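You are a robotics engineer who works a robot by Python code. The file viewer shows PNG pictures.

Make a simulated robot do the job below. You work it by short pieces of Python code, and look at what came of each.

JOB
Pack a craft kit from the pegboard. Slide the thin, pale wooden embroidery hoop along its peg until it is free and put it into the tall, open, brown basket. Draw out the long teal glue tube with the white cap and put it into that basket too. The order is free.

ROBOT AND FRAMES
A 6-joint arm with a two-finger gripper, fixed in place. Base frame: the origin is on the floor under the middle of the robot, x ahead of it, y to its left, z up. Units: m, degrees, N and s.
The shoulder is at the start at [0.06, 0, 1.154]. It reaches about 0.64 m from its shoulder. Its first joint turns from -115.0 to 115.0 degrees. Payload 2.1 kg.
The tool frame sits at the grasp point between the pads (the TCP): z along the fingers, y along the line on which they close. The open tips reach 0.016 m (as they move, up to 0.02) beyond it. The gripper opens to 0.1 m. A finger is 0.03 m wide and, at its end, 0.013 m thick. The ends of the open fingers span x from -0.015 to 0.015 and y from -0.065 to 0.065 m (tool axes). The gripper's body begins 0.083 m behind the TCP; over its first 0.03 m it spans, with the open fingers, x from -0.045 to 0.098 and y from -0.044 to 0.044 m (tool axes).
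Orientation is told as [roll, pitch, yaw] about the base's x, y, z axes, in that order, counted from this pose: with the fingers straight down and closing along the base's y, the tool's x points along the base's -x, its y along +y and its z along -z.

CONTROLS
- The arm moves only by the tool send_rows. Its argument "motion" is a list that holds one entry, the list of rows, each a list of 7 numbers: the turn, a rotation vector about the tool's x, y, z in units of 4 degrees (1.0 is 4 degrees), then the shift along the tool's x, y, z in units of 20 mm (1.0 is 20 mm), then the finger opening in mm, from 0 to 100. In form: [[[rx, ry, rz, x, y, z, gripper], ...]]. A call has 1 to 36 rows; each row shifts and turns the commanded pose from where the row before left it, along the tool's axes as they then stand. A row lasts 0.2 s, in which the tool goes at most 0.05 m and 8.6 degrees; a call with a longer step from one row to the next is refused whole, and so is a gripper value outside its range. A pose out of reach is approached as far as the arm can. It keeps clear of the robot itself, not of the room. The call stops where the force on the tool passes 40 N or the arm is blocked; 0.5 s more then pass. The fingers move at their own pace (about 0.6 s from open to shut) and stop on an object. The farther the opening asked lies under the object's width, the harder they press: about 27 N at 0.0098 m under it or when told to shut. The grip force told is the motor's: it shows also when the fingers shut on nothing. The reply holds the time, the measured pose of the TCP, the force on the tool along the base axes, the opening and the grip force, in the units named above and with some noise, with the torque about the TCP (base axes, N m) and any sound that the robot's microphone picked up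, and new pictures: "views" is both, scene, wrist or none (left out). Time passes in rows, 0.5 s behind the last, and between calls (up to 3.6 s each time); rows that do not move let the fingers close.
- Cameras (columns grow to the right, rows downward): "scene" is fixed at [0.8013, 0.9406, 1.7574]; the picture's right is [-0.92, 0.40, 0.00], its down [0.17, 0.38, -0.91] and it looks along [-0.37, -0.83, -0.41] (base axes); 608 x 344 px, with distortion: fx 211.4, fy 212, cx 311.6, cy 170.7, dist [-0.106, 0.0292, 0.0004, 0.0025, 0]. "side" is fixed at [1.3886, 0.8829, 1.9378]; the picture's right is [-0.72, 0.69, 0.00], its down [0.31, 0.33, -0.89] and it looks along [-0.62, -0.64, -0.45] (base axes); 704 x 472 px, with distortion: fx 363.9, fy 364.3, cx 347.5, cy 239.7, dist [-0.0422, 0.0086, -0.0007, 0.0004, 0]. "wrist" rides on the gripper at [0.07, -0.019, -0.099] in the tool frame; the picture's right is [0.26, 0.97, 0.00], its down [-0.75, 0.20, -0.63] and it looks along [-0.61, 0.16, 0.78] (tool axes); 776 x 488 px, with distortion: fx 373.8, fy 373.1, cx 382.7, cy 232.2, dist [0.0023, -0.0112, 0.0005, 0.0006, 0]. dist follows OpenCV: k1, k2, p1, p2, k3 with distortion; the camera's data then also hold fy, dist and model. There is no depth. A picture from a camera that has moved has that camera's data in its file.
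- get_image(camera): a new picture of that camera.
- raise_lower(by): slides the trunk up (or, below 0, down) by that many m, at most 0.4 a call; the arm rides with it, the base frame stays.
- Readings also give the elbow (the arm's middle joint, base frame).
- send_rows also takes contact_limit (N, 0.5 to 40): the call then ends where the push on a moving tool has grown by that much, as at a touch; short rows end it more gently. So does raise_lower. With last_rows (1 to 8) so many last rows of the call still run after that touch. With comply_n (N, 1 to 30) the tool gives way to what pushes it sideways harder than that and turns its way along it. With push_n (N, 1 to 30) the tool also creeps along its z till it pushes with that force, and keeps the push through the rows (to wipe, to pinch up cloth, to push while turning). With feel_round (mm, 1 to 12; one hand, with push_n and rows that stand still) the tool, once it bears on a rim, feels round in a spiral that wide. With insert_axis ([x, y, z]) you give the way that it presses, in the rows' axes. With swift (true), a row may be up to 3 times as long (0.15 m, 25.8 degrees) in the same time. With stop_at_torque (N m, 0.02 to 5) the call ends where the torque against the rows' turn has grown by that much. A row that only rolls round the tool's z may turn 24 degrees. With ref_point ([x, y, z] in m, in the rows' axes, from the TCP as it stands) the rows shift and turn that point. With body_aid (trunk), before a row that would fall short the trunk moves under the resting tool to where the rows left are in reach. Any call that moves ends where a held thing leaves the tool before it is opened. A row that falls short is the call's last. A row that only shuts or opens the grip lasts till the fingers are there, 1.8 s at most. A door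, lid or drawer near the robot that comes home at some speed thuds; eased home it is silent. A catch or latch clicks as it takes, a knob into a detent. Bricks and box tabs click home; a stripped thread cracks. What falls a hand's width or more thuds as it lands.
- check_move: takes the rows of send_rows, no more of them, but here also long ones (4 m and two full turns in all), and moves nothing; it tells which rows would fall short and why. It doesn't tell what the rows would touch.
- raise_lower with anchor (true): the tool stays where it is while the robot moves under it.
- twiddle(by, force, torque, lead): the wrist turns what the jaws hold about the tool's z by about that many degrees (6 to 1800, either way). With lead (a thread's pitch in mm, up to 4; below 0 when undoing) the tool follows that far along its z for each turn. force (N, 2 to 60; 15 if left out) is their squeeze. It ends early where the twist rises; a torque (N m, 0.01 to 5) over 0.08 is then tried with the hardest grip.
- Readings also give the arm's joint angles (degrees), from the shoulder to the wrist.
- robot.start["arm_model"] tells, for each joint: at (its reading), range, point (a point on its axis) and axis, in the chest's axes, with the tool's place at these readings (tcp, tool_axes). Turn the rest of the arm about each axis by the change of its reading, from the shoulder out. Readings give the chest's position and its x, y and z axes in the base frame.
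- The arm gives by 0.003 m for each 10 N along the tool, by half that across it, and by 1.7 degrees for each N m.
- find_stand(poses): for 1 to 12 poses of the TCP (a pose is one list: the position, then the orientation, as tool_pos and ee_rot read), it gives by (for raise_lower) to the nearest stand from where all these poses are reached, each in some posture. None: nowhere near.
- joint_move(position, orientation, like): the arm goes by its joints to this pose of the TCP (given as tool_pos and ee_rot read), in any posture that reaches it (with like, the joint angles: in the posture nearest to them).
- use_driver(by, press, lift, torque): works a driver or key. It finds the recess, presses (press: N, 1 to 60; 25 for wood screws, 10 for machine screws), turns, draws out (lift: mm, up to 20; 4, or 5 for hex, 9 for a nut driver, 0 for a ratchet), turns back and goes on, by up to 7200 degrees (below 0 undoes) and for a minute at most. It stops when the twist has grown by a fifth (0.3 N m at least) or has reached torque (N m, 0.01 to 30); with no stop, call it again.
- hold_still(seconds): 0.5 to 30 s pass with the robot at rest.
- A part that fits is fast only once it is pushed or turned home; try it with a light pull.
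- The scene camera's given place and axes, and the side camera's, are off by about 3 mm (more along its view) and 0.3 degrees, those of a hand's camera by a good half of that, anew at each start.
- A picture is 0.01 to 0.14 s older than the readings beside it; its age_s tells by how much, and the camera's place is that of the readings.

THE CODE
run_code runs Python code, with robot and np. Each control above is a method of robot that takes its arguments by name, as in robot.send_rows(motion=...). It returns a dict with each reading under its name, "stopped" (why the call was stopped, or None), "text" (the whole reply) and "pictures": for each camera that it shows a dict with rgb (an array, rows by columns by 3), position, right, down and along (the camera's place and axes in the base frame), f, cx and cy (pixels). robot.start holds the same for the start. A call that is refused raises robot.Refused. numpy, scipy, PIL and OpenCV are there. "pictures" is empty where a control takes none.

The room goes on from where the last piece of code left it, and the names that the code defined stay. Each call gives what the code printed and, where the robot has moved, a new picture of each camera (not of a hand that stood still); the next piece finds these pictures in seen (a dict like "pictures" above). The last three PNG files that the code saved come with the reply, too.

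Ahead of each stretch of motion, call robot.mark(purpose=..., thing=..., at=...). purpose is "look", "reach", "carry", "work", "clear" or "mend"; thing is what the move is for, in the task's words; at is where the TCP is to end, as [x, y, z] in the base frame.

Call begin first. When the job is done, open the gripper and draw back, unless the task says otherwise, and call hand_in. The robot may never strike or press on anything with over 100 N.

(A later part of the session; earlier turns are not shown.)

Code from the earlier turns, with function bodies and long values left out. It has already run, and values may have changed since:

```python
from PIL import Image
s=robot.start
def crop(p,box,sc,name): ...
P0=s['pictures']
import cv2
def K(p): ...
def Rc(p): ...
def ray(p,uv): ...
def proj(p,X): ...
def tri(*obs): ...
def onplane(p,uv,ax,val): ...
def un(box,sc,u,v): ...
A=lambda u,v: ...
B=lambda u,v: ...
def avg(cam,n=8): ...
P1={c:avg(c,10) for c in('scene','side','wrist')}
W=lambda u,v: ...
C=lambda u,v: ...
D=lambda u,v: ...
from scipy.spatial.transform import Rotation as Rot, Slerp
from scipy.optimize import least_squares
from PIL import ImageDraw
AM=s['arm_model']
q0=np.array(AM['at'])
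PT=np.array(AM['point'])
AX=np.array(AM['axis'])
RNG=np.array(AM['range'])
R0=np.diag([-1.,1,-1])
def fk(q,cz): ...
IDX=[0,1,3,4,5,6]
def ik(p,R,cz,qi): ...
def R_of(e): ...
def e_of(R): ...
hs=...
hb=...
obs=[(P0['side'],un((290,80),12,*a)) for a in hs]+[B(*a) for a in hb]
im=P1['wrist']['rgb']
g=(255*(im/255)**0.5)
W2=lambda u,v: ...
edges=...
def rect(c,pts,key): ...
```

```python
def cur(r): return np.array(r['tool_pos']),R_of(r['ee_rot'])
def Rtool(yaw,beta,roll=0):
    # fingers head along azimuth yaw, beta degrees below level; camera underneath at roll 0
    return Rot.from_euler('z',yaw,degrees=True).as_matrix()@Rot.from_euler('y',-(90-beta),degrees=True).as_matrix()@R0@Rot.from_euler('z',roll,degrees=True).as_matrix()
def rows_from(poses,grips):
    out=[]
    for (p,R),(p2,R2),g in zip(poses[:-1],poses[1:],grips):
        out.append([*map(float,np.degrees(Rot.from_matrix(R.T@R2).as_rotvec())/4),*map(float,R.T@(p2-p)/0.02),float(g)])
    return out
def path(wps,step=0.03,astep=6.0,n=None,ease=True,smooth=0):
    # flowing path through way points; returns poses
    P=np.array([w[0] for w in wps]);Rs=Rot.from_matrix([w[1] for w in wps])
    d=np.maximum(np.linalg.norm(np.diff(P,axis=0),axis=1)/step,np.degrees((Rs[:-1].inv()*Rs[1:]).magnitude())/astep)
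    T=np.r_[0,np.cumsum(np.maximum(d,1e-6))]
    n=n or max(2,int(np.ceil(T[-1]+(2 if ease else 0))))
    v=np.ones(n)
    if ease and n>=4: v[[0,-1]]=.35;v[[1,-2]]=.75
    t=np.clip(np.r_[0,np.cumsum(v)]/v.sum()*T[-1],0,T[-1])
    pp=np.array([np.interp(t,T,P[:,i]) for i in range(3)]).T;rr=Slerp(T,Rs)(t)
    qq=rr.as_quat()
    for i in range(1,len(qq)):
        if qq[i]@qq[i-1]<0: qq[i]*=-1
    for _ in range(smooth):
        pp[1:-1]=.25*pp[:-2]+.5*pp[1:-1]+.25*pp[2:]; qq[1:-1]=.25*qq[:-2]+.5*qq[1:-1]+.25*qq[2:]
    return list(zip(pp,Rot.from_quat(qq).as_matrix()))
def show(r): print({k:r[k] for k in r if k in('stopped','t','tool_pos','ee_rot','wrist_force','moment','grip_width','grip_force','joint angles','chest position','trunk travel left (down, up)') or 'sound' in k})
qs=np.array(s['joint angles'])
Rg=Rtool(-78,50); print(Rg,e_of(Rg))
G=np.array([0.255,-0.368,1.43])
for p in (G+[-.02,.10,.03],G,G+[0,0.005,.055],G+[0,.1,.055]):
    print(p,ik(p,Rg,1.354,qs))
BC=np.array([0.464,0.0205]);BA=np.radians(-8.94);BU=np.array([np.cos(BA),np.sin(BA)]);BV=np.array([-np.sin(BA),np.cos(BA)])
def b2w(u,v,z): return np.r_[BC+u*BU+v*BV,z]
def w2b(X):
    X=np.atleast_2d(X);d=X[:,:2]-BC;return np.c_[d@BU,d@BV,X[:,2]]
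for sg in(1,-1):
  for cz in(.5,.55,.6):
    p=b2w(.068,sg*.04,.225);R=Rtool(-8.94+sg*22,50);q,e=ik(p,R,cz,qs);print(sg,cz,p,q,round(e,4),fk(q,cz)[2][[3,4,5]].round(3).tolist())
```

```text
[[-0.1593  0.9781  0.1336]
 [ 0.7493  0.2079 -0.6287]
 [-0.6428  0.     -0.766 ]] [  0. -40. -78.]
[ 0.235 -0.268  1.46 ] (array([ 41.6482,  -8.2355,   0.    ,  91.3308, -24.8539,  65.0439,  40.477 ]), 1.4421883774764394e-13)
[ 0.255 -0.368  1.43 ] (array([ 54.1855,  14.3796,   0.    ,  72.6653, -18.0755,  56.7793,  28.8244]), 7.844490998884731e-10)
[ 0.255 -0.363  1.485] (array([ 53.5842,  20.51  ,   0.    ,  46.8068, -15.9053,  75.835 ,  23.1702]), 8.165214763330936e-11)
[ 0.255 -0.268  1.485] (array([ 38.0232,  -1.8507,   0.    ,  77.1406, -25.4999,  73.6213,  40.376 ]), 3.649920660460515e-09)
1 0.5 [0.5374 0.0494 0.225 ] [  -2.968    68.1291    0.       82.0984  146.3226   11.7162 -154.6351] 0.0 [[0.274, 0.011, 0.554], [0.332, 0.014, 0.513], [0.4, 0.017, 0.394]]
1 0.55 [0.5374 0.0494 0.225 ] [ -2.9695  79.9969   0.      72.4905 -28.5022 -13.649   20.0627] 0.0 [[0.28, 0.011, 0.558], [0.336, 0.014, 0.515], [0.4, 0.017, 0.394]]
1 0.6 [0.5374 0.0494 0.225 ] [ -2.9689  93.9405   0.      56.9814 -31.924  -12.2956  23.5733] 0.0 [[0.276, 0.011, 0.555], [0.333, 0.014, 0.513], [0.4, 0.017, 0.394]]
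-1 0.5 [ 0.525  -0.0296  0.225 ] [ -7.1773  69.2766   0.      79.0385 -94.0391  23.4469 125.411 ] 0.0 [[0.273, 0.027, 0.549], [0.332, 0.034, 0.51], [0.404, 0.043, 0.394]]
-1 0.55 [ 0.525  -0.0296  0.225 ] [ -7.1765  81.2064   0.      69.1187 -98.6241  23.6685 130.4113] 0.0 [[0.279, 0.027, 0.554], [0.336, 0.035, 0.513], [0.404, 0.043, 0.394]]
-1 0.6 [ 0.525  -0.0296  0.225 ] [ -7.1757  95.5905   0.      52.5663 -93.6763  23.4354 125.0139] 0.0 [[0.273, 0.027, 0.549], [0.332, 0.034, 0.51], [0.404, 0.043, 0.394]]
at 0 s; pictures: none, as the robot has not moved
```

```python
Rg=Rtool(-78,51)
pre=G+np.array([-.021,.10,.025])
robot.mark(purpose="reach",thing="teal glue tube",at=list(map(float,pre)))
r=robot.raise_lower(by=0.2);show(r)
ps=path([cur(r),(pre,Rg)],step=.03,astep=6.5)
rows=rows_from(ps,np.linspace(100,72,len(ps)-1))
c=robot.check_move(motion=[rows]);print(c['text'])
```

```text
{'stopped': None, 't': 2.9, 'tool_pos': [0.3263, -0.0389, 1.4388], 'ee_rot': [0.0, -0.1, 0.0], 'wrist_force': [0.2, -0.6, 0.1], 'moment': [-0.01, -0.01, 0.02], 'grip_width': 0.1001, 'grip_force': 0.0, 'joint angles': [8.3, 17.9, 0.0, 48.8, 0.0, 113.2, -8.3], 'trunk travel left (down, up)': [-0.989, 0.001], 'chest position': [0.0005, -0.0, 1.3524]}
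every row is in reach
at 3 s; pictures: scene, wrist, side
```

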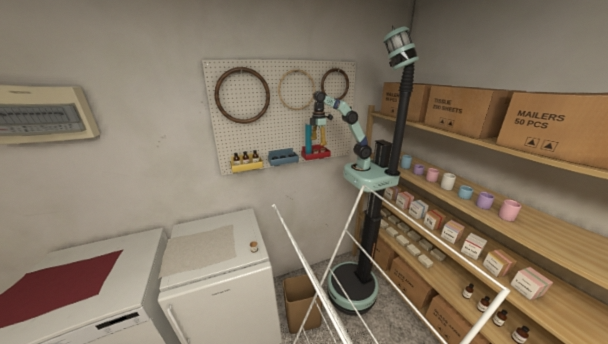

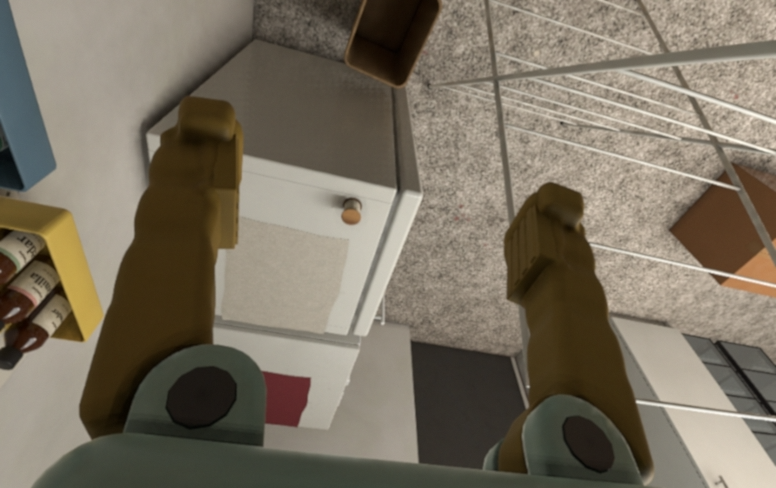

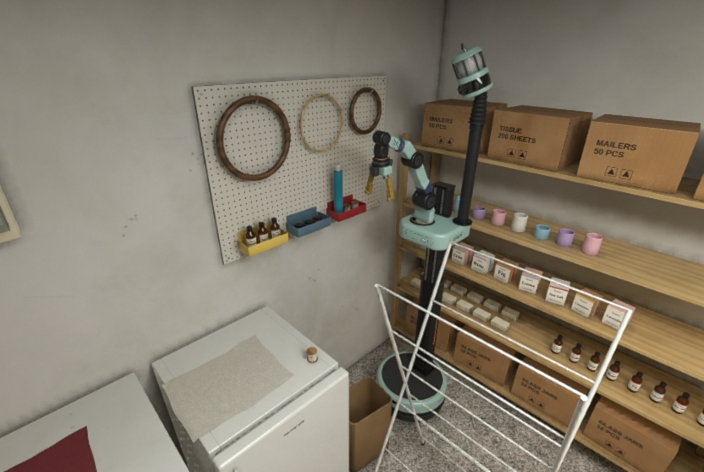

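```python
P2=dict(seen)
r=robot.send_rows(motion=[rows]);show(r);print(pre,e_of(Rg))
P3={c:avg(c,5) for c in('scene','side','wrist')}
crop(P3['wrist'],(0,0,776,488),2,'a.png')
```

```text
{'stopped': None, 't': 7.0, 'tool_pos': [0.2334, -0.267, 1.4556], 'ee_rot': [0.0, -39.0, -78.1], 'wrist_force': [-0.2, 1.0, 0.2], 'moment': [0.01, 0.0, 0.01], 'grip_width': 0.0765, 'grip_force': 0.1, 'joint angles': [42.4, -8.1, 0.0, 91.7, -23.9, 65.1, 39.7], 'trunk travel left (down, up)': [-0.989, 0.001], 'chest position': [0.0006, -0.0, 1.3524]}
[ 0.234 -0.268  1.455] [  0. -39. -78.]
at 7 s; pictures: scene, wrist, side, a.png
```

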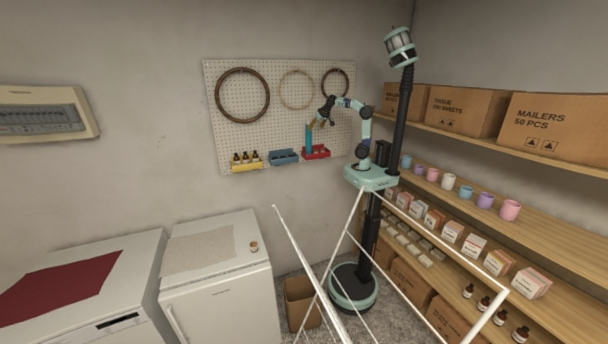

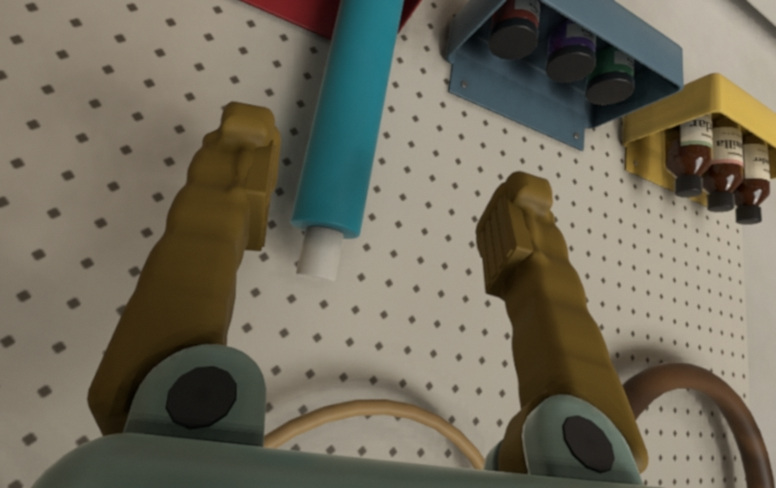

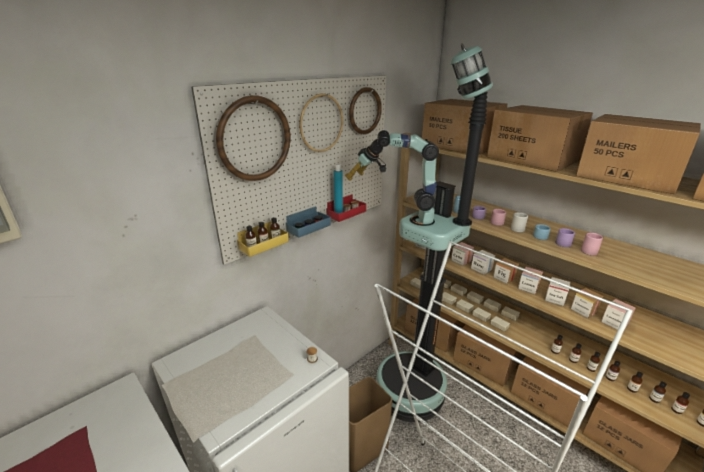

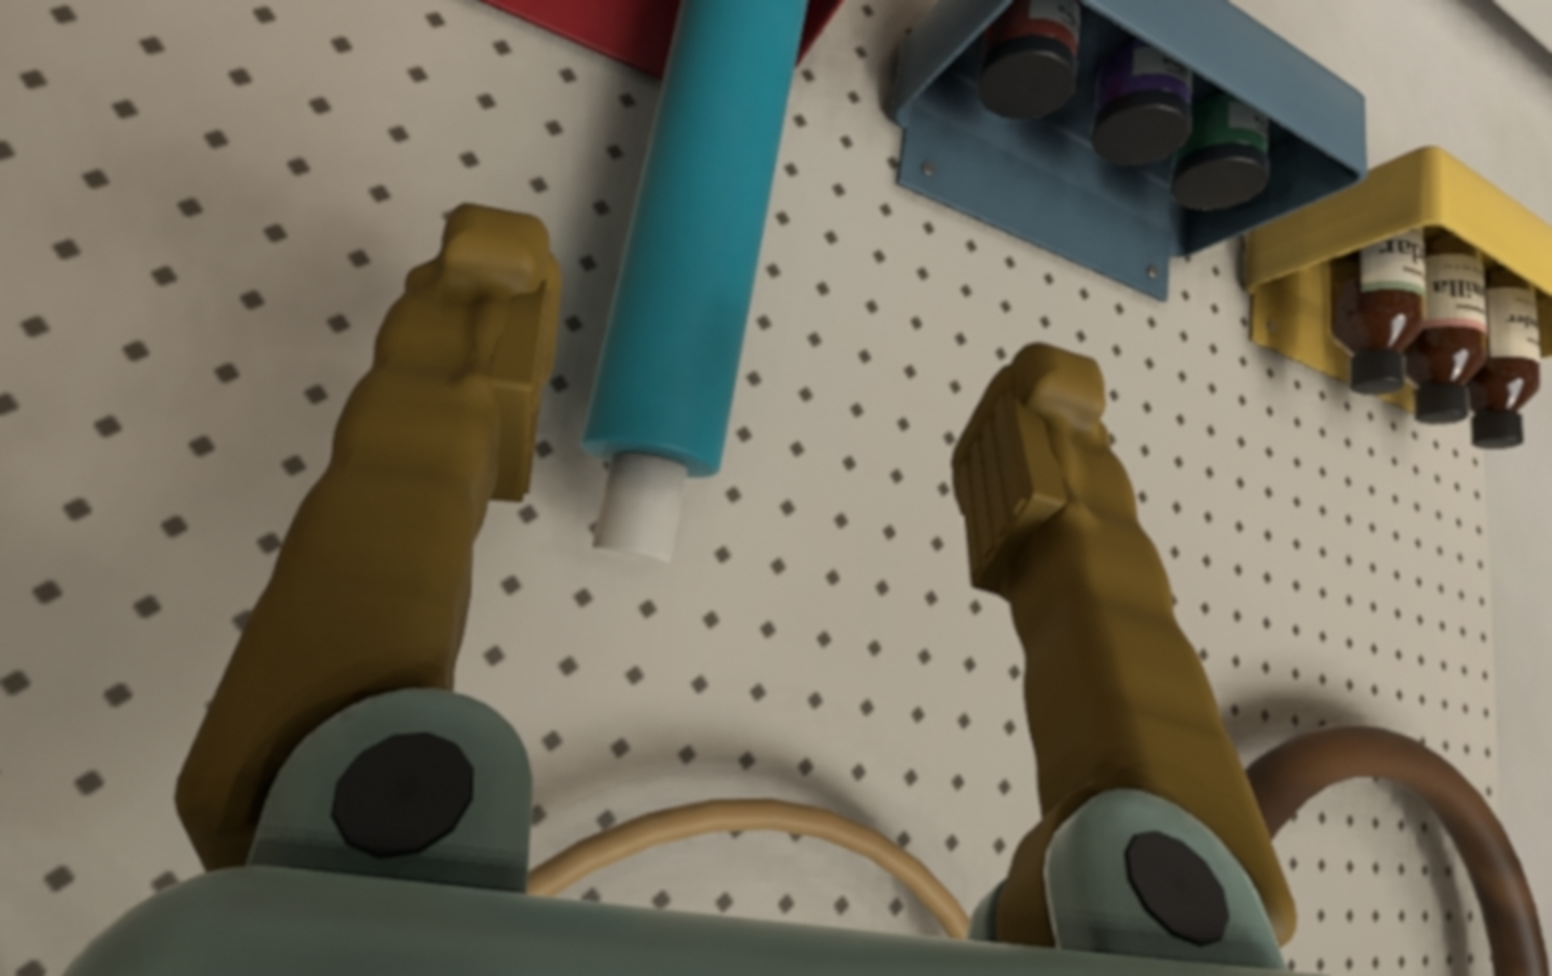

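```python
from scipy import ndimage as ndi
def holes(p,sig=1.2,big=5,thr=0.18,mask=None):
    im=np.asarray(p['rgb'],float);g=im.mean(2)
    bg=cv2.medianBlur(g.astype(np.uint8),int(big*4+1)).astype(float)
    d=ndi.gaussian_filter((bg-g)/np.maximum(bg,1),sig)
    bgc=np.dstack([cv2.medianBlur(im[...,i].astype(np.uint8),int(big*4+1)) for i in range(3)]).astype(float)
    ok=(bgc[...,2]/np.maximum(bgc[...,0],1)>0.72)&(bgc[...,0]>bgc[...,1])&(bg>70)
    if mask is not None: ok&=mask
    L,n=ndi.label(d>thr);out=[]
    for i,sl in enumerate(ndi.find_objects(L)):
        m=L[sl]==i+1
        if m.sum()>260 or max(m.shape)>24 or not ok[sl][m].all(): continue
        w=(d[sl]-thr*.9)*m;yy,xx=np.mgrid[sl];out.append(((w*xx).sum()/w.sum(),(w*yy).sum()/w.sum()))
    return np.array(out)
def gridfit(p,H,y):
    X=np.array([onplane(p,h,1,y) for h in H])[:,[0,2]]
    res=[]
    for ax in(0,1):
        pit=np.linspace(.02,.03,2001);S=np.array([np.exp(2j*np.pi*X[:,ax]/a).mean() for a in pit]);i=np.abs(S).argmax()
        k=np.round((X[:,ax]-np.angle(S[i])/2/np.pi*pit[i])/pit[i]);res.append((pit[i],abs(S[i]),k,np.angle(S[i])/2/np.pi*pit[i]))
    return X,res
H3=holes(P3['wrist']);print(len(H3))
X,res=gridfit(P3['wrist'],H3,-0.42);print([(a[0],a[1],a[3]) for a in res])
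m=np.zeros((472,704),bool);cv2.fillPoly(m.view(np.uint8),[np.array([(198,90),(382,79),(380,200),(228,255)])],1)
Hs=holes(P1['side'],sig=.5,big=2,thr=.07,mask=m);print(len(Hs))
Xs,rs_=gridfit(P1['side'],Hs,-0.42);print([(a[0],a[1],a[3]) for a in rs_])
m=np.zeros((344,608),bool);cv2.fillPoly(m.view(np.uint8),[np.array([(205,62),(353,64),(349,153),(223,171)])],1)
Hc=holes(P1['scene'],sig=.5,big=2,thr=.06,mask=m);print(len(Hc))
Xc,rc_=gridfit(P1['scene'],Hc,-0.42);print([(a[0],a[1],a[3]) for a in rc_])
```

```text
278
[(np.float64(0.023465), np.float64(0.9918684652533242), np.float64(0.0004909681136380891)), (np.float64(0.023475), np.float64(0.9904421152739689), np.float64(0.005993120847476744))]
645
[(np.float64(0.024640000000000002), np.float64(0.9450029725195231), np.float64(0.0068066124194661745)), (np.float64(0.024640000000000002), np.float64(0.9605308251202331), np.float64(-0.01215857839254413))]
394
[(np.float64(0.024515000000000002), np.float64(0.8987314275218311), np.float64(0.006080694232900287)), (np.float64(0.02443), np.float64(0.8962024464904988), np.float64(-0.010298034919551783))]
at 7 s; pictures: none, as the robot has not moved
```

```python
pw=P3['wrist'];print(pw['position'])
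X,res=gridfit(pw,H3,-0.4375);print([(a[0],a[1],a[3]) for a in res])
kx,kz=res[0][2],res[1][2]
def adj(p,d):
    q=dict(p);R=Rot.from_rotvec(d[:3]).as_matrix()
    for k in('right','down','along'): q[k]=R@np.array(p[k])
    q['position']=np.array(p['position'])+d[3:6];return q
def f(c):
    Y=np.c_[c[0]+kx*.025,np.full(len(kx),c[1]),c[2]+kz*.025]
    return np.r_[(proj(adj(pw,np.r_[c[3:6],0,0,0]),Y)-H3).ravel(),c[3:6]/0.003*.3]
r_=least_squares(f,[res[0][3],-.4375,res[1][3],0,0,0],loss='soft_l1',f_scale=.3);print(r_.x,np.degrees(r_.x[3:]),np.median(abs(r_.fun)))
gx,yb,gz=r_.x[:3]; pwc=adj(pw,np.r_[r_.x[3:6],0,0,0])
for nm,p,H in(('side',P1['side'],Hs),('scene',P1['scene'],Hc)):
    X,rs=gridfit(p,H,yb);print(nm,[(a[0],a[1]) for a in rs])
    for ax,g in((0,gx),(1,gz)):
        print('  phase offset',np.angle(np.exp(2j*np.pi*(X[:,ax]-g)/.025).mean())/2/np.pi*.025)
# shared landmarks
Ww=lambda u,v:(pwc,un((0,0),2,u,v))
for n,w,a,b in[('blue back top +x',(1166,300),(533,782),(473,638)),('blue back top -x',(899,184),(682,735),(616,620))]:
    print(n,onplane(*Ww(*w),1,yb+.002),onplane(*A(*a),1,yb+.002),onplane(*B(*b),1,yb+.002))
print('TL',onplane(*A(65,134),1,yb),onplane(*B(72,91),1,yb))
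```

```text
[ 0.1895 -0.1569  1.4875]
[(np.float64(0.025025), np.float64(0.9918710261879599), np.float64(-0.012066181838331438)), (np.float64(0.025035), np.float64(0.9904411200846309), np.float64(0.007677119176701141))]
[-0.0116 -0.4363  0.0092  0.0007  0.0015  0.0015] [0.0377 0.0832 0.0874] 0.23582505114461583
side [(np.float64(0.02495), np.float64(0.9449941852961403)), (np.float64(0.02495), np.float64(0.9605344144450211))]
  phase offset 0.00026725836748655625
  phase offset 0.0009365820441695522
scene [(np.float64(0.02481), np.float64(0.8987369973170148)), (np.float64(0.02472), np.float64(0.8961983740629978))]
  phase offset 0.004412536644948549
  phase offset -0.008624414033693191
blue back top +x [ 0.5214 -0.4343  1.2689] [ 0.5188 -0.4343  1.2697] [ 0.5217 -0.4343  1.2869]
blue back top -x [ 0.3429 -0.4343  1.2702] [ 0.3403 -0.4343  1.2669] [ 0.3486 -0.4343  1.2849]
TL [ 0.8526 -0.4363  1.8475] [ 0.8541 -0.4363  1.8603]
at 7 s; pictures: none, as the robot has not moved
```

```python
def calib(p,H,off):
    X=np.array([onplane(p,h,1,yb) for h in H])[:,[0,2]]-off
    d=np.zeros(6)
    for it in range(3):
        k=np.round((X-[gx,gz])/.025);Y=np.c_[gx+k[:,0]*.025,np.full(len(k),yb),gz+k[:,1]*.025]
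        r=least_squares(lambda d:np.r_[(proj(adj(p,d),Y)-H).ravel(),d[:3]/.005*.3,d[3:]/.003*.3],d,loss='soft_l1',f_scale=.3);d=r.x
        X=np.array([onplane(adj(p,d),h,1,yb) for h in H])[:,[0,2]]
    print(np.degrees(d[:3]),d[3:],np.median(abs(r.fun)));return d
dS=calib(P1['side'],Hs,[0,0]);dC=calib(P1['scene'],Hc,[.0044,.0164])
SD=adj(P1['side'],dS);SC=adj(P1['scene'],dC)
A=lambda u,v:(SD,un((180,60),5,u,v));B=lambda u,v:(SC,un((190,45),6,u,v))
A2=lambda u,v:(SD,un((315,155),14,u,v))
print('cap top',tri(Ww(633,551),A2(325,140),B(711,455)))
print('body top',tri(Ww(652,458),A2(325,218),B(711,476)))
def dline(p,uv,c):
    o,d=ray(p,uv);n=np.cross(d,[0,0,1.]);n/=np.linalg.norm(n);return (np.r_[c[:2],0]-o)@n
ed=[Ww(586,436),Ww(628,240),Ww(676,20),Ww(721,466),Ww(762,230),Ww(801,20),A2(265,260),A2(268,500),A2(272,740),A2(385,260),A2(388,500),A2(392,740)]
r_=least_squares(lambda c:[abs(dline(p,uv,c))-c[2] for p,uv in ed],[.25,-.38,.019]);print('tube',r_.x,r_.fun)
TUBE=r_.x
def dring(p,uv,c):
    o,d=ray(p,uv);t=np.linspace(0,2*np.pi,1440);
    tl=c[4] if len(c)>4 else 0; tw=c[5] if len(c)>5 else 0
    Y=np.c_[c[0]+c[3]*np.cos(t),c[1]+c[3]*(np.sin(t)*tl+np.cos(t)*tw),c[2]+c[3]*np.sin(t)]
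    n=np.cross(Y-o,d);dist=np.linalg.norm(n,axis=1);i=dist.argmin();w=(o+d*((Y[i]-o)@d))-Y[i]
    tg=Y[(i+1)%1440]-Y[i-1];nn=np.cross(tg,d);nn/=np.linalg.norm(nn)
    return w@nn
ho=[(SD,un((290,80),12,*a)) for a in hs]+[B(*a) for a in hb]
hw=[Ww(*a) for a in[(545,879),(620,840),(700,818),(770,814),(850,832),(910,868),(955,917)]]
r_=least_squares(lambda c:[dring(p,uv,c) for p,uv in ho]+[3*dring(p,uv,c) for p,uv in hw],[.32,-.4,1.67,.12],diff_step=1e-3);print('hoop',r_.x,r_.fun)
print('red tray front top +x',onplane(*A2(338,828),2,1.245),tri(A(343,937),B(252,728)),tri(Ww(1432,228),A(541,866)),tri(Ww(1432,148),A(541,908)))
```

```text
[ 0.0236 -0.1062 -0.0295] [0.0013 0.0015 0.0023] 0.1015767515604864
[ 0.6685 -0.0658  0.0752] [-0.0039  0.0098  0.0022] 0.17438900614186537
cap top (array([ 0.2406, -0.3796,  1.468 ]), [0.0012, 0.001, 0.0022])
body top (array([ 0.2404, -0.3804,  1.441 ]), [0.001, 0.0006, 0.0005])
tube [ 0.2404 -0.3808  0.0212] [-0.0007  0.0001  0.0009  0.0006 -0.0002 -0.0001 -0.0005  0.      0.0002 -0.0006 -0.0002  0.0005]
hoop [ 0.3104 -0.4028  1.6657  0.1208] [ 0.0003  0.0014  0.0015  0.0008  0.0005 -0.0001  0.0006  0.0022  0.0006 -0.0003 -0.001  -0.0005 -0.0017 -0.0009 -0.0002  0.0002 -0.0009 -0.0025
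 -0.0036 -0.0026 -0.0009 -0.0001  0.0009 -0.0003 -0.0013  0.0009  0.0036  0.0016 -0.0001 -0.0001 -0.001  -0.0005  0.0004  0.0009  0.0007]
red tray front top +x [ 0.2875 -0.3262  1.245 ] (array([ 0.777 , -0.3419,  1.2367]), [0.0004, 0.0004]) (array([ 0.5843, -0.3371,  1.2411]), [0.0032, 0.0032]) (array([ 0.5863, -0.3375,  1.1977]), [0.0006, 0.0006])
at 7 s; pictures: none, as the robot has not moved
```

```python
G=np.array([0.2404,-0.3808,1.415]);hd=np.array([np.cos(np.radians(-78)),np.sin(np.radians(-78)),0])
robot.mark(purpose="reach",thing="teal glue tube",at=list(map(float,G)))
ps=path([cur(r),(G-.06*hd+[0,0,.022],Rg),(G,Rg)],step=.018,smooth=1)
rows=rows_from(ps,[72]*(len(ps)-1))
r=robot.send_rows(motion=[rows],views="wrist");show(r)
P4={'wrist':avg('wrist',4)}
print(proj(P4['wrist'],[[.2404,-.3808,1.441],[.2404,-.3808,1.415],[.2404,-.3808,1.38]]))
```

```text
{'stopped': None, 't': 9.2, 'tool_pos': [0.2413, -0.3816, 1.4151], 'ee_rot': [-0.1, -38.9, -77.9], 'wrist_force': [0.5, 0.0, 0.3], 'moment': [-0.04, -0.03, 0.02], 'grip_width': 0.0719, 'grip_force': 0.2, 'joint angles': [58.3, 16.1, 0.0, 73.7, -15.2, 54.0, 24.6], 'trunk travel left (down, up)': [-0.989, 0.001], 'chest position': [0.0006, -0.0003, 1.3524]}
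[[366.6109 291.0608]
 [380.3896 211.4908]
 [396.9979 115.7585]]
at 9 s; pictures: scene, wrist, side
```

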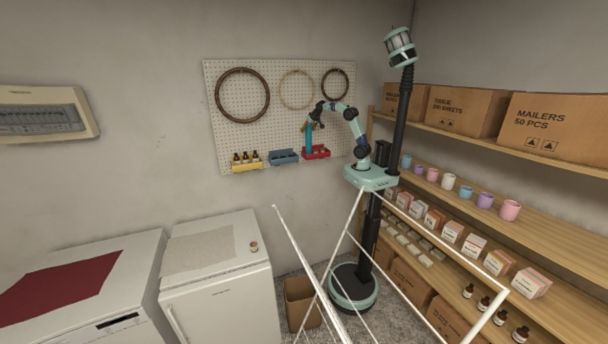

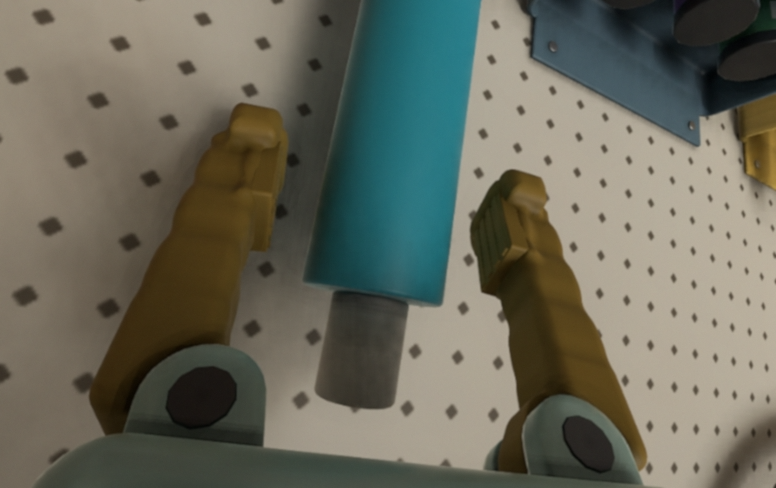

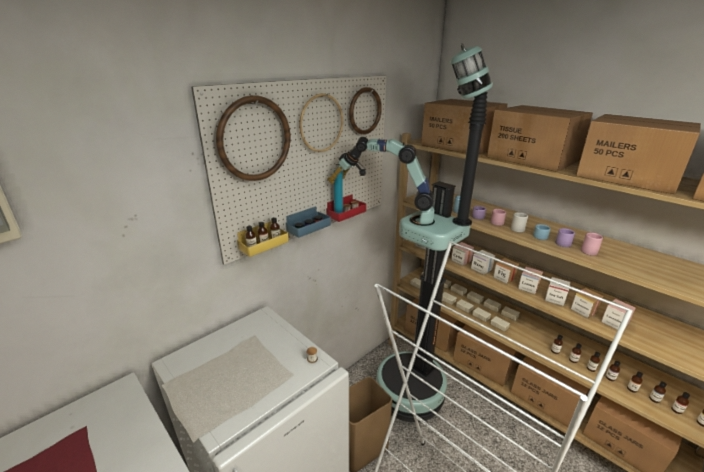

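```python
r=robot.send_rows(motion=[[[0,0,0,0,0,0,31]]]);show(r)
p,R=cur(r)
up=p+[0,0.003,0.06]
ps=path([(p,R),(up,R)],step=.015)
rows=rows_from(ps,[31]*(len(ps)-1));print(robot.check_move(motion=[rows])['text'])
if 0.036<r['grip_width']<0.047:
    robot.mark(purpose="work",thing="teal glue tube",at=list(map(float,up)))
    r=robot.send_rows(motion=[rows],contact_limit=12);show(r)
crop(avg('side',4),(300,130,420,240),9,'a.png')
```

```text
{'stopped': None, 't': 10.0, 'tool_pos': [0.2412, -0.3813, 1.4156], 'ee_rot': [-0.1, -38.9, -77.9], 'wrist_force': [0.8, -0.8, 0.1], 'moment': [-0.04, -0.03, 0.0], 'grip_width': 0.0427, 'grip_force': 26.4, 'joint angles': [58.3, 16.0, 0.0, 73.8, -15.2, 54.0, 24.6], 'trunk travel left (down, up)': [-0.989, 0.001], 'chest position': [0.0006, -0.0002, 1.3524]}
every row is in reach
{'stopped': None, 't': 12.9, 'tool_pos': [0.2412, -0.3787, 1.474], 'ee_rot': [-0.1, -38.9, -77.9], 'wrist_force': [0.0, -0.6, -1.8], 'moment': [-0.06, -0.01, -0.01], 'grip_width': 0.0427, 'grip_force': 27.0, 'joint angles': [57.9, 22.1, 0.0, 46.6, -13.0, 74.5, 19.4], 'trunk travel left (down, up)': [-0.989, 0.001], 'chest position': [0.0008, -0.0003, 1.3524]}
at 13 s; pictures: scene, wrist, side, a.png
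```

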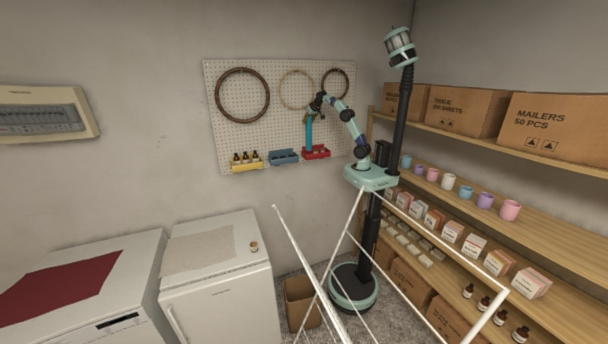

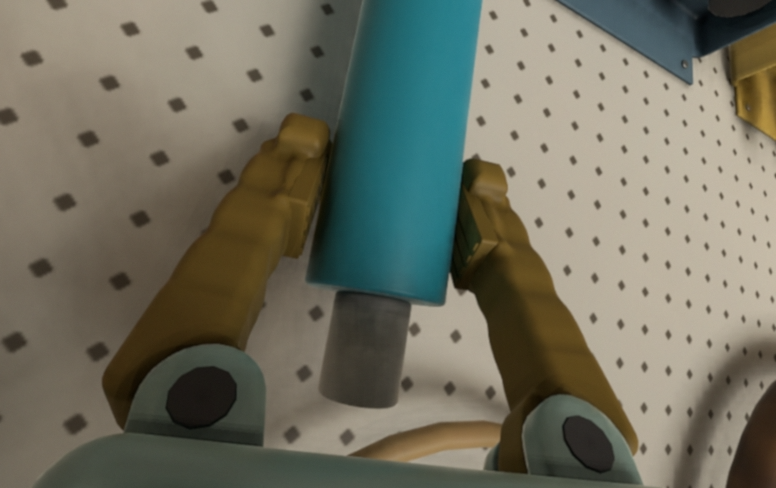

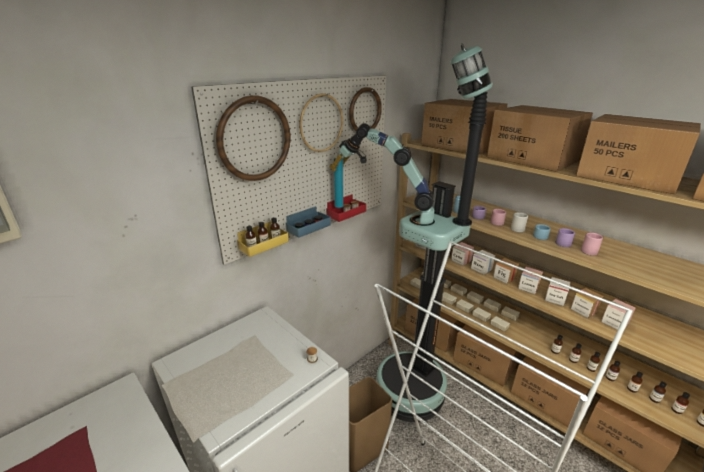

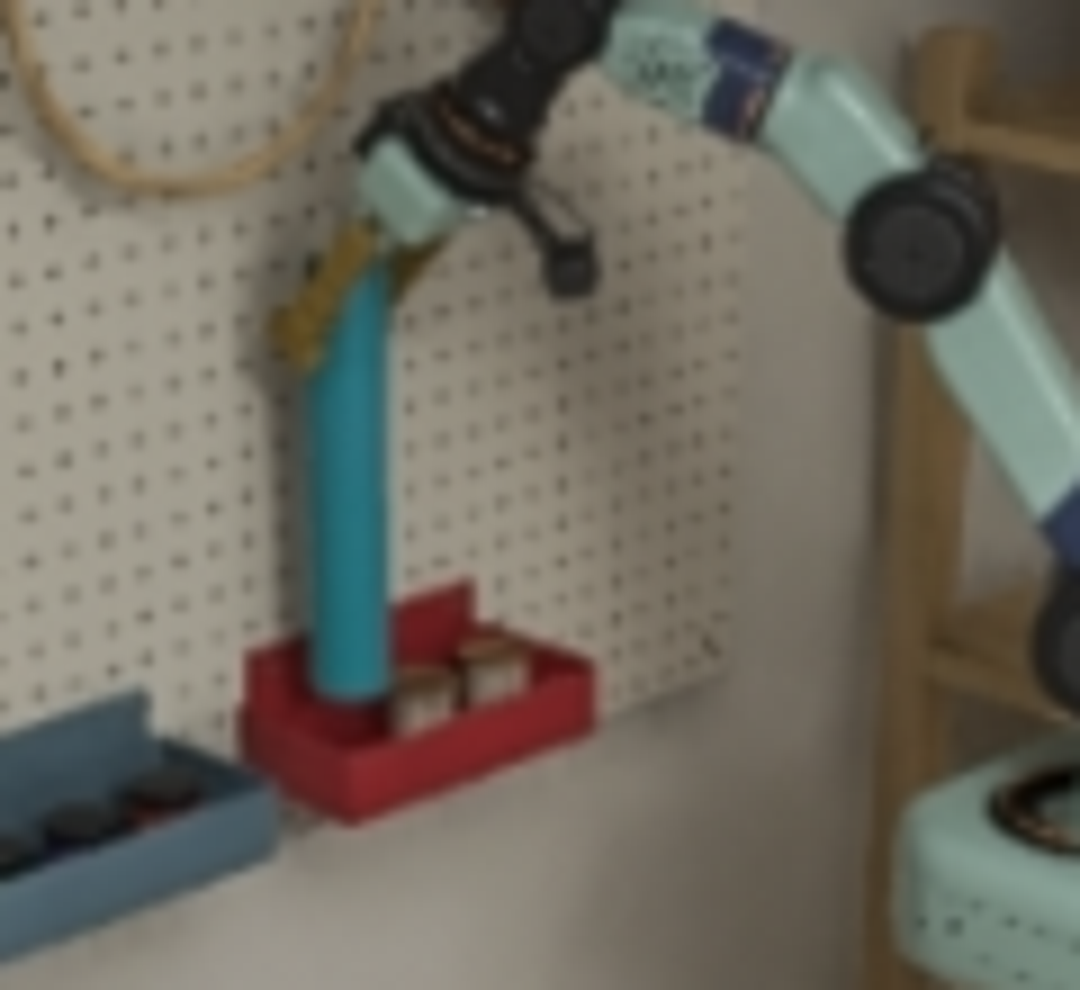

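```python
p,R=cur(r)
o,d=ray(SD,un((300,130),9,352,700));t=(np.linalg.norm((p-o)[:2])-.021)/np.linalg.norm(d[:2]);tb=o+d*t;print('tube bottom',tb,p[2]-tb[2])
TL=p[2]-tb[2]
def cap(a,b,rad,n=8): return [(a+(b-a)*t,rad) for t in np.linspace(0,1,n)]
def arm_spheres(q,cz,w):
    p,R,pts,axs=fk(q,cz);S={}
    S['upper']=cap(pts[1],pts[3],.036)
    S['elbow']=cap(pts[3]-.03*axs[3],pts[3]+.03*axs[3],.045,3)
    S['fore']=cap(pts[3],pts[4],.034,4)+cap(pts[4],pts[5],.032)
    S['wrist']=cap(pts[5]-.018*axs[5],pts[5]+.018*axs[5],.033,3)
    T=lambda x:p+R@np.array(x,float)
    S['j6']=cap(T([0,0,-.2]),T([0,0,-.15]),.033,4)
    S['flange']=[(T([.037*np.cos(a),.037*np.sin(a),z]),.01) for a in np.linspace(0,6.28,16) for z in(-.12,-.14)]
    S['body']=[(T([x,y,z]),.004) for z in(-.087,-.115) for x,y in[(-.043,-.02),(-.043,.02),(-.022,-.05),(-.022,.05),(.025,-.05),(.025,.05),(.035,0)]]
    S['cam']=[(T([.079,-.021,-.111]),.024)]+cap(T([.04,-.011,-.135]),T([.079,-.021,-.125]),.014,3)
    S['fing']=[(T([x,sg*((w/2+.011)*(1-t)+.038*t),.016*(1-t)-.07*t]),.004) for x in(-.012,.012) for sg in(1,-1) for t in np.linspace(0,1,5)]
    return S
def bask_d(X):
    L=w2b(X);a=np.abs(L[:,:2])-[.1225-.027,.0925-.027]
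    sd=np.linalg.norm(np.maximum(a,0),axis=1)+np.minimum(a.max(1),0)-.027
    return np.hypot(np.abs(sd),np.maximum(L[:,2]-.40,0))-.0025
def clear(S,fn): return {k:round(float(min(fn(np.array([a for a,_ in v]))-np.array([b for _,b in v]))),3) for k,v in S.items()}
qn=np.array(r['joint angles'])
for (u,v,yw) in[(.068,-.04,-22),(.072,-.04,-25),(.075,-.042,-28),(.075,-.042,-20),(.07,-.036,-18)]:
  for cz in(.45,.52):
    pp=b2w(u,v,TL+.006);RR=Rtool(-8.94+yw,51.1);q,e=ik(pp,RR,cz,[-7,69,0,79,-94,23,125]);print(u,v,yw,cz,q.round(0),round(e,4),clear(arm_spheres(q,cz,.056),bask_d))
```

```text
tube bottom [ 0.2543 -0.3622  1.2584] 0.2155916386823613
0.068 -0.04 -22 0.45 [ -7.  59.   0.  83. -79.  23. 109.] 0.0 {'upper': 0.118, 'elbow': 0.105, 'fore': 0.012, 'wrist': 0.012, 'j6': 0.039, 'flange': 0.033, 'body': 0.014, 'cam': 0.035, 'fing': 0.003}
0.068 -0.04 -22 0.52 [ -7.  75.   0.  74. -93.  23. 124.] 0.0 {'upper': 0.124, 'elbow': 0.112, 'fore': 0.016, 'wrist': 0.012, 'j6': 0.039, 'flange': 0.033, 'body': 0.014, 'cam': 0.035, 'fing': 0.003}
0.072 -0.04 -25 0.45 [ -8.  61.   0.  79. -72.  26. 105.] 0.0 {'upper': 0.111, 'elbow': 0.098, 'fore': 0.016, 'wrist': 0.02, 'j6': 0.044, 'flange': 0.037, 'body': 0.017, 'cam': 0.04, 'fing': 0.002}
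0.072 -0.04 -25 0.52 [ -8.  76.   0.  70. -83.  25. 117.] 0.0 {'upper': 0.118, 'elbow': 0.105, 'fore': 0.02, 'wrist': 0.019, 'j6': 0.044, 'flange': 0.037, 'body': 0.017, 'cam': 0.04, 'fing': 0.002}
0.075 -0.042 -28 0.45 [ -8.  63.   0.  75. -67.  29. 102.] 0.0 {'upper': 0.105, 'elbow': 0.092, 'fore': 0.018, 'wrist': 0.026, 'j6': 0.04, 'flange': 0.038, 'body': 0.017, 'cam': 0.045, 'fing': 0.0}
0.075 -0.042 -28 0.52 [ -8.  78.   0.  65. -76.  27. 112.] 0.0 {'upper': 0.112, 'elbow': 0.099, 'fore': 0.023, 'wrist': 0.025, 'j6': 0.04, 'flange': 0.038, 'body': 0.017, 'cam': 0.045, 'fing': 0.0}
0.075 -0.042 -20 0.45 [ -6.  60.   0.  82. -78.  21. 106.] 0.0 {'upper': 0.114, 'elbow': 0.102, 'fore': 0.016, 'wrist': 0.018, 'j6': 0.044, 'flange': 0.028, 'body': 0.01, 'cam': 0.041, 'fing': 0.001}
0.075 -0.042 -20 0.52 [ -6.  75.   0.  72. -93.  21. 121.] 0.0 {'upper': 0.121, 'elbow': 0.109, 'fore': 0.019, 'wrist': 0.018, 'j6': 0.044, 'flange': 0.028, 'body': 0.01, 'cam': 0.041, 'fing': 0.001}
0.07 -0.036 -18 0.45 [ -6.  59.   0.  85. -84.  20. 110.] 0.0 {'upper': 0.119, 'elbow': 0.107, 'fore': 0.011, 'wrist': 0.011, 'j6': 0.038, 'flange': 0.031, 'body': 0.014, 'cam': 0.035, 'fing': 0.007}
0.07 -0.036 -18 0.52 [  -6.   74.    0.   76. -100.   20.  127.] 0.0 {'upper': 0.125, 'elbow': 0.113, 'fore': 0.015, 'wrist': 0.012, 'j6': 0.038, 'flange': 0.031, 'body': 0.014, 'cam': 0.035, 'fing': 0.007}
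at 13 s; pictures: none, as the robot has not moved
```

```python
def rim(c,h,hu=.1225,hv=.0925,rr=.027,n=12):
    out=[]
    for su,sv,a0 in((1,1,0),(-1,1,90),(-1,-1,180),(1,-1,270)):
        for a in np.radians(np.linspace(a0,a0+90,n)): out.append((su*(hu-rr)+rr*np.cos(a),sv*(hv-rr)+rr*np.sin(a)))
    out=np.array(out+out[:1]);a=c[2]
    return np.c_[c[0]+out[:,0]*np.cos(a)-out[:,1]*np.sin(a),c[1]+out[:,0]*np.sin(a)+out[:,1]*np.cos(a),np.full(len(out),h)]
def over(p,box,sc,curves,name=None,gam=1):
    im=Image.fromarray((255*(np.asarray(p['rgb'],float)/255)**gam).astype(np.uint8)).crop(box);im=im.resize((im.width*sc,im.height*sc),Image.BICUBIC);d=ImageDraw.Draw(im)
    for X,col in curves:
        X=np.atleast_2d(X);X=X[(X-p['position'])@p['along']>0.02]
        if len(X)==0: continue
        uv=(proj(p,X)-box[:2]+.5)*sc-.5
        if len(uv)==1: d.ellipse([*(uv[0]-4),*(uv[0]+4)],outline=col)
        else: d.line([tuple(a) for a in uv],fill=col,width=1)
    if name: im.save(name)
    return im
cB=np.r_[BC,BA];cv=[(rim(cB,.40),'red'),(rim(cB,0.0),'cyan')]
over(SD,(335,365,405,472),10,cv,'a.png');over(SC,(275,265,335,340),14,cv,'b.png');over(P2['wrist'],(330,0,455,100),9,cv,'c.png',.6)
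PL=b2w(.067,-.034,TL+.004);RP=Rtool(-8.94-26,51.1);czP=.55
q,e=ik(PL,RP,czP,[-7,69,0,79,-94,23,125]);print(q,clear(arm_spheres(q,czP,.056),bask_d))
cz=r['chest position'][2]
hi=PL+[0,0,cz-czP]
ps=path([cur(r),(np.array([.255,-.275,1.47]),Rtool(-77,51.1)),(np.array([.43,-.16,1.33]),Rtool(-58,51.1)),(hi,RP)],step=.035,smooth=2)
q=qn
for a,b in ps:
    q,e=ik(a,b,cz,q);print(a,q.round(0),round(e,4))
rows=rows_from(ps,[31]*(len(ps)-1));print(robot.check_move(motion=[rows])['text'])
```

```text
[ -9.0117  84.0373   0.      62.7112 -83.6389  26.0197 119.8111] {'upper': 0.118, 'elbow': 0.105, 'fore': 0.016, 'wrist': 0.015, 'j6': 0.036, 'flange': 0.04, 'body': 0.024, 'cam': 0.036, 'fing': 0.008}
[ 0.2412 -0.3787  1.474 ] [ 58.  22.   0.  46. -13.  75.  19.] 0.0
[ 0.2435 -0.3617  1.4733] [ 56.  17.   0.  55. -14.  72.  22.] 0.0
[ 0.2466 -0.3385  1.4724] [ 52.  11.   0.  64. -17.  70.  26.] 0.0
[ 0.2516 -0.3099  1.4703] [ 47.   5.   0.  72. -20.  69.  31.] 0.0
[ 0.2616 -0.2828  1.4638] [ 41.   0.   0.  80. -23.  68.  37.] 0.0
[ 0.2786 -0.2617  1.4509] [ 35.  -1.   0.  85. -26.  66.  43.] 0.0
[ 0.3004 -0.2452  1.4337] [ 30.  -1.   0.  90. -28.  63.  49.] 0.0
[ 0.3235 -0.23    1.4152] [ 25.   1.   0.  93. -31.  60.  54.] 0.0
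[ 0.3467 -0.2148  1.3967] [ 21.   4.   0.  95. -33.  57.  59.] 0.0
[ 0.3698 -0.1995  1.3781] [ 17.   7.   0.  95. -35.  54.  63.] 0.0
[ 0.3926 -0.1844  1.3593] [ 13.  12.   0.  95. -37.  52.  67.] 0.0
[ 0.4135 -0.1695  1.3391] [ 10.  16.   0.  95. -39.  49.  71.] 0.0
[ 0.4301 -0.1553  1.3155] [  8.  20.   0.  96. -42.  45.  75.] 0.0
[ 0.4421 -0.1419  1.2885] [  5.  24.   0.  97. -47.  41.  81.] 0.0
[ 0.4517 -0.1288  1.2596] [  3.  29.   0.  99. -52.  37.  88.] 0.0
[ 0.4607 -0.1158  1.2302] [  2.  34.   0. 100. -59.  33.  96.] 0.0
[ 0.4698 -0.1028  1.2009] [ -0.  39.   0.  99. -66.  31. 104.] 0.0
[ 0.4788 -0.0898  1.1716] [ -2.  45.   0.  97. -73.  29. 112.] 0.0
[ 0.4879 -0.0768  1.1422] [ -3.  52.   0.  94. -79.  28. 118.] 0.0
[ 0.4969 -0.0638  1.1129] [ -5.  59.   0.  89. -84.  27. 123.] 0.0
[ 0.5058 -0.051   1.084 ] [ -6.  66.   0.  83. -87.  27. 125.] 0.0
[ 0.5139 -0.0393  1.0577] [ -7.  73.   0.  76. -87.  26. 125.] 0.0
[ 0.5202 -0.0302  1.0371] [ -8.  79.   0.  69. -86.  26. 123.] 0.0
[ 0.5249 -0.0235  1.022 ] [ -9.  84.   0.  63. -84.  26. 120.] 0.0
every row is in reach
at 13 s; pictures: scene, wrist, side, a.png, b.png, c.png
```

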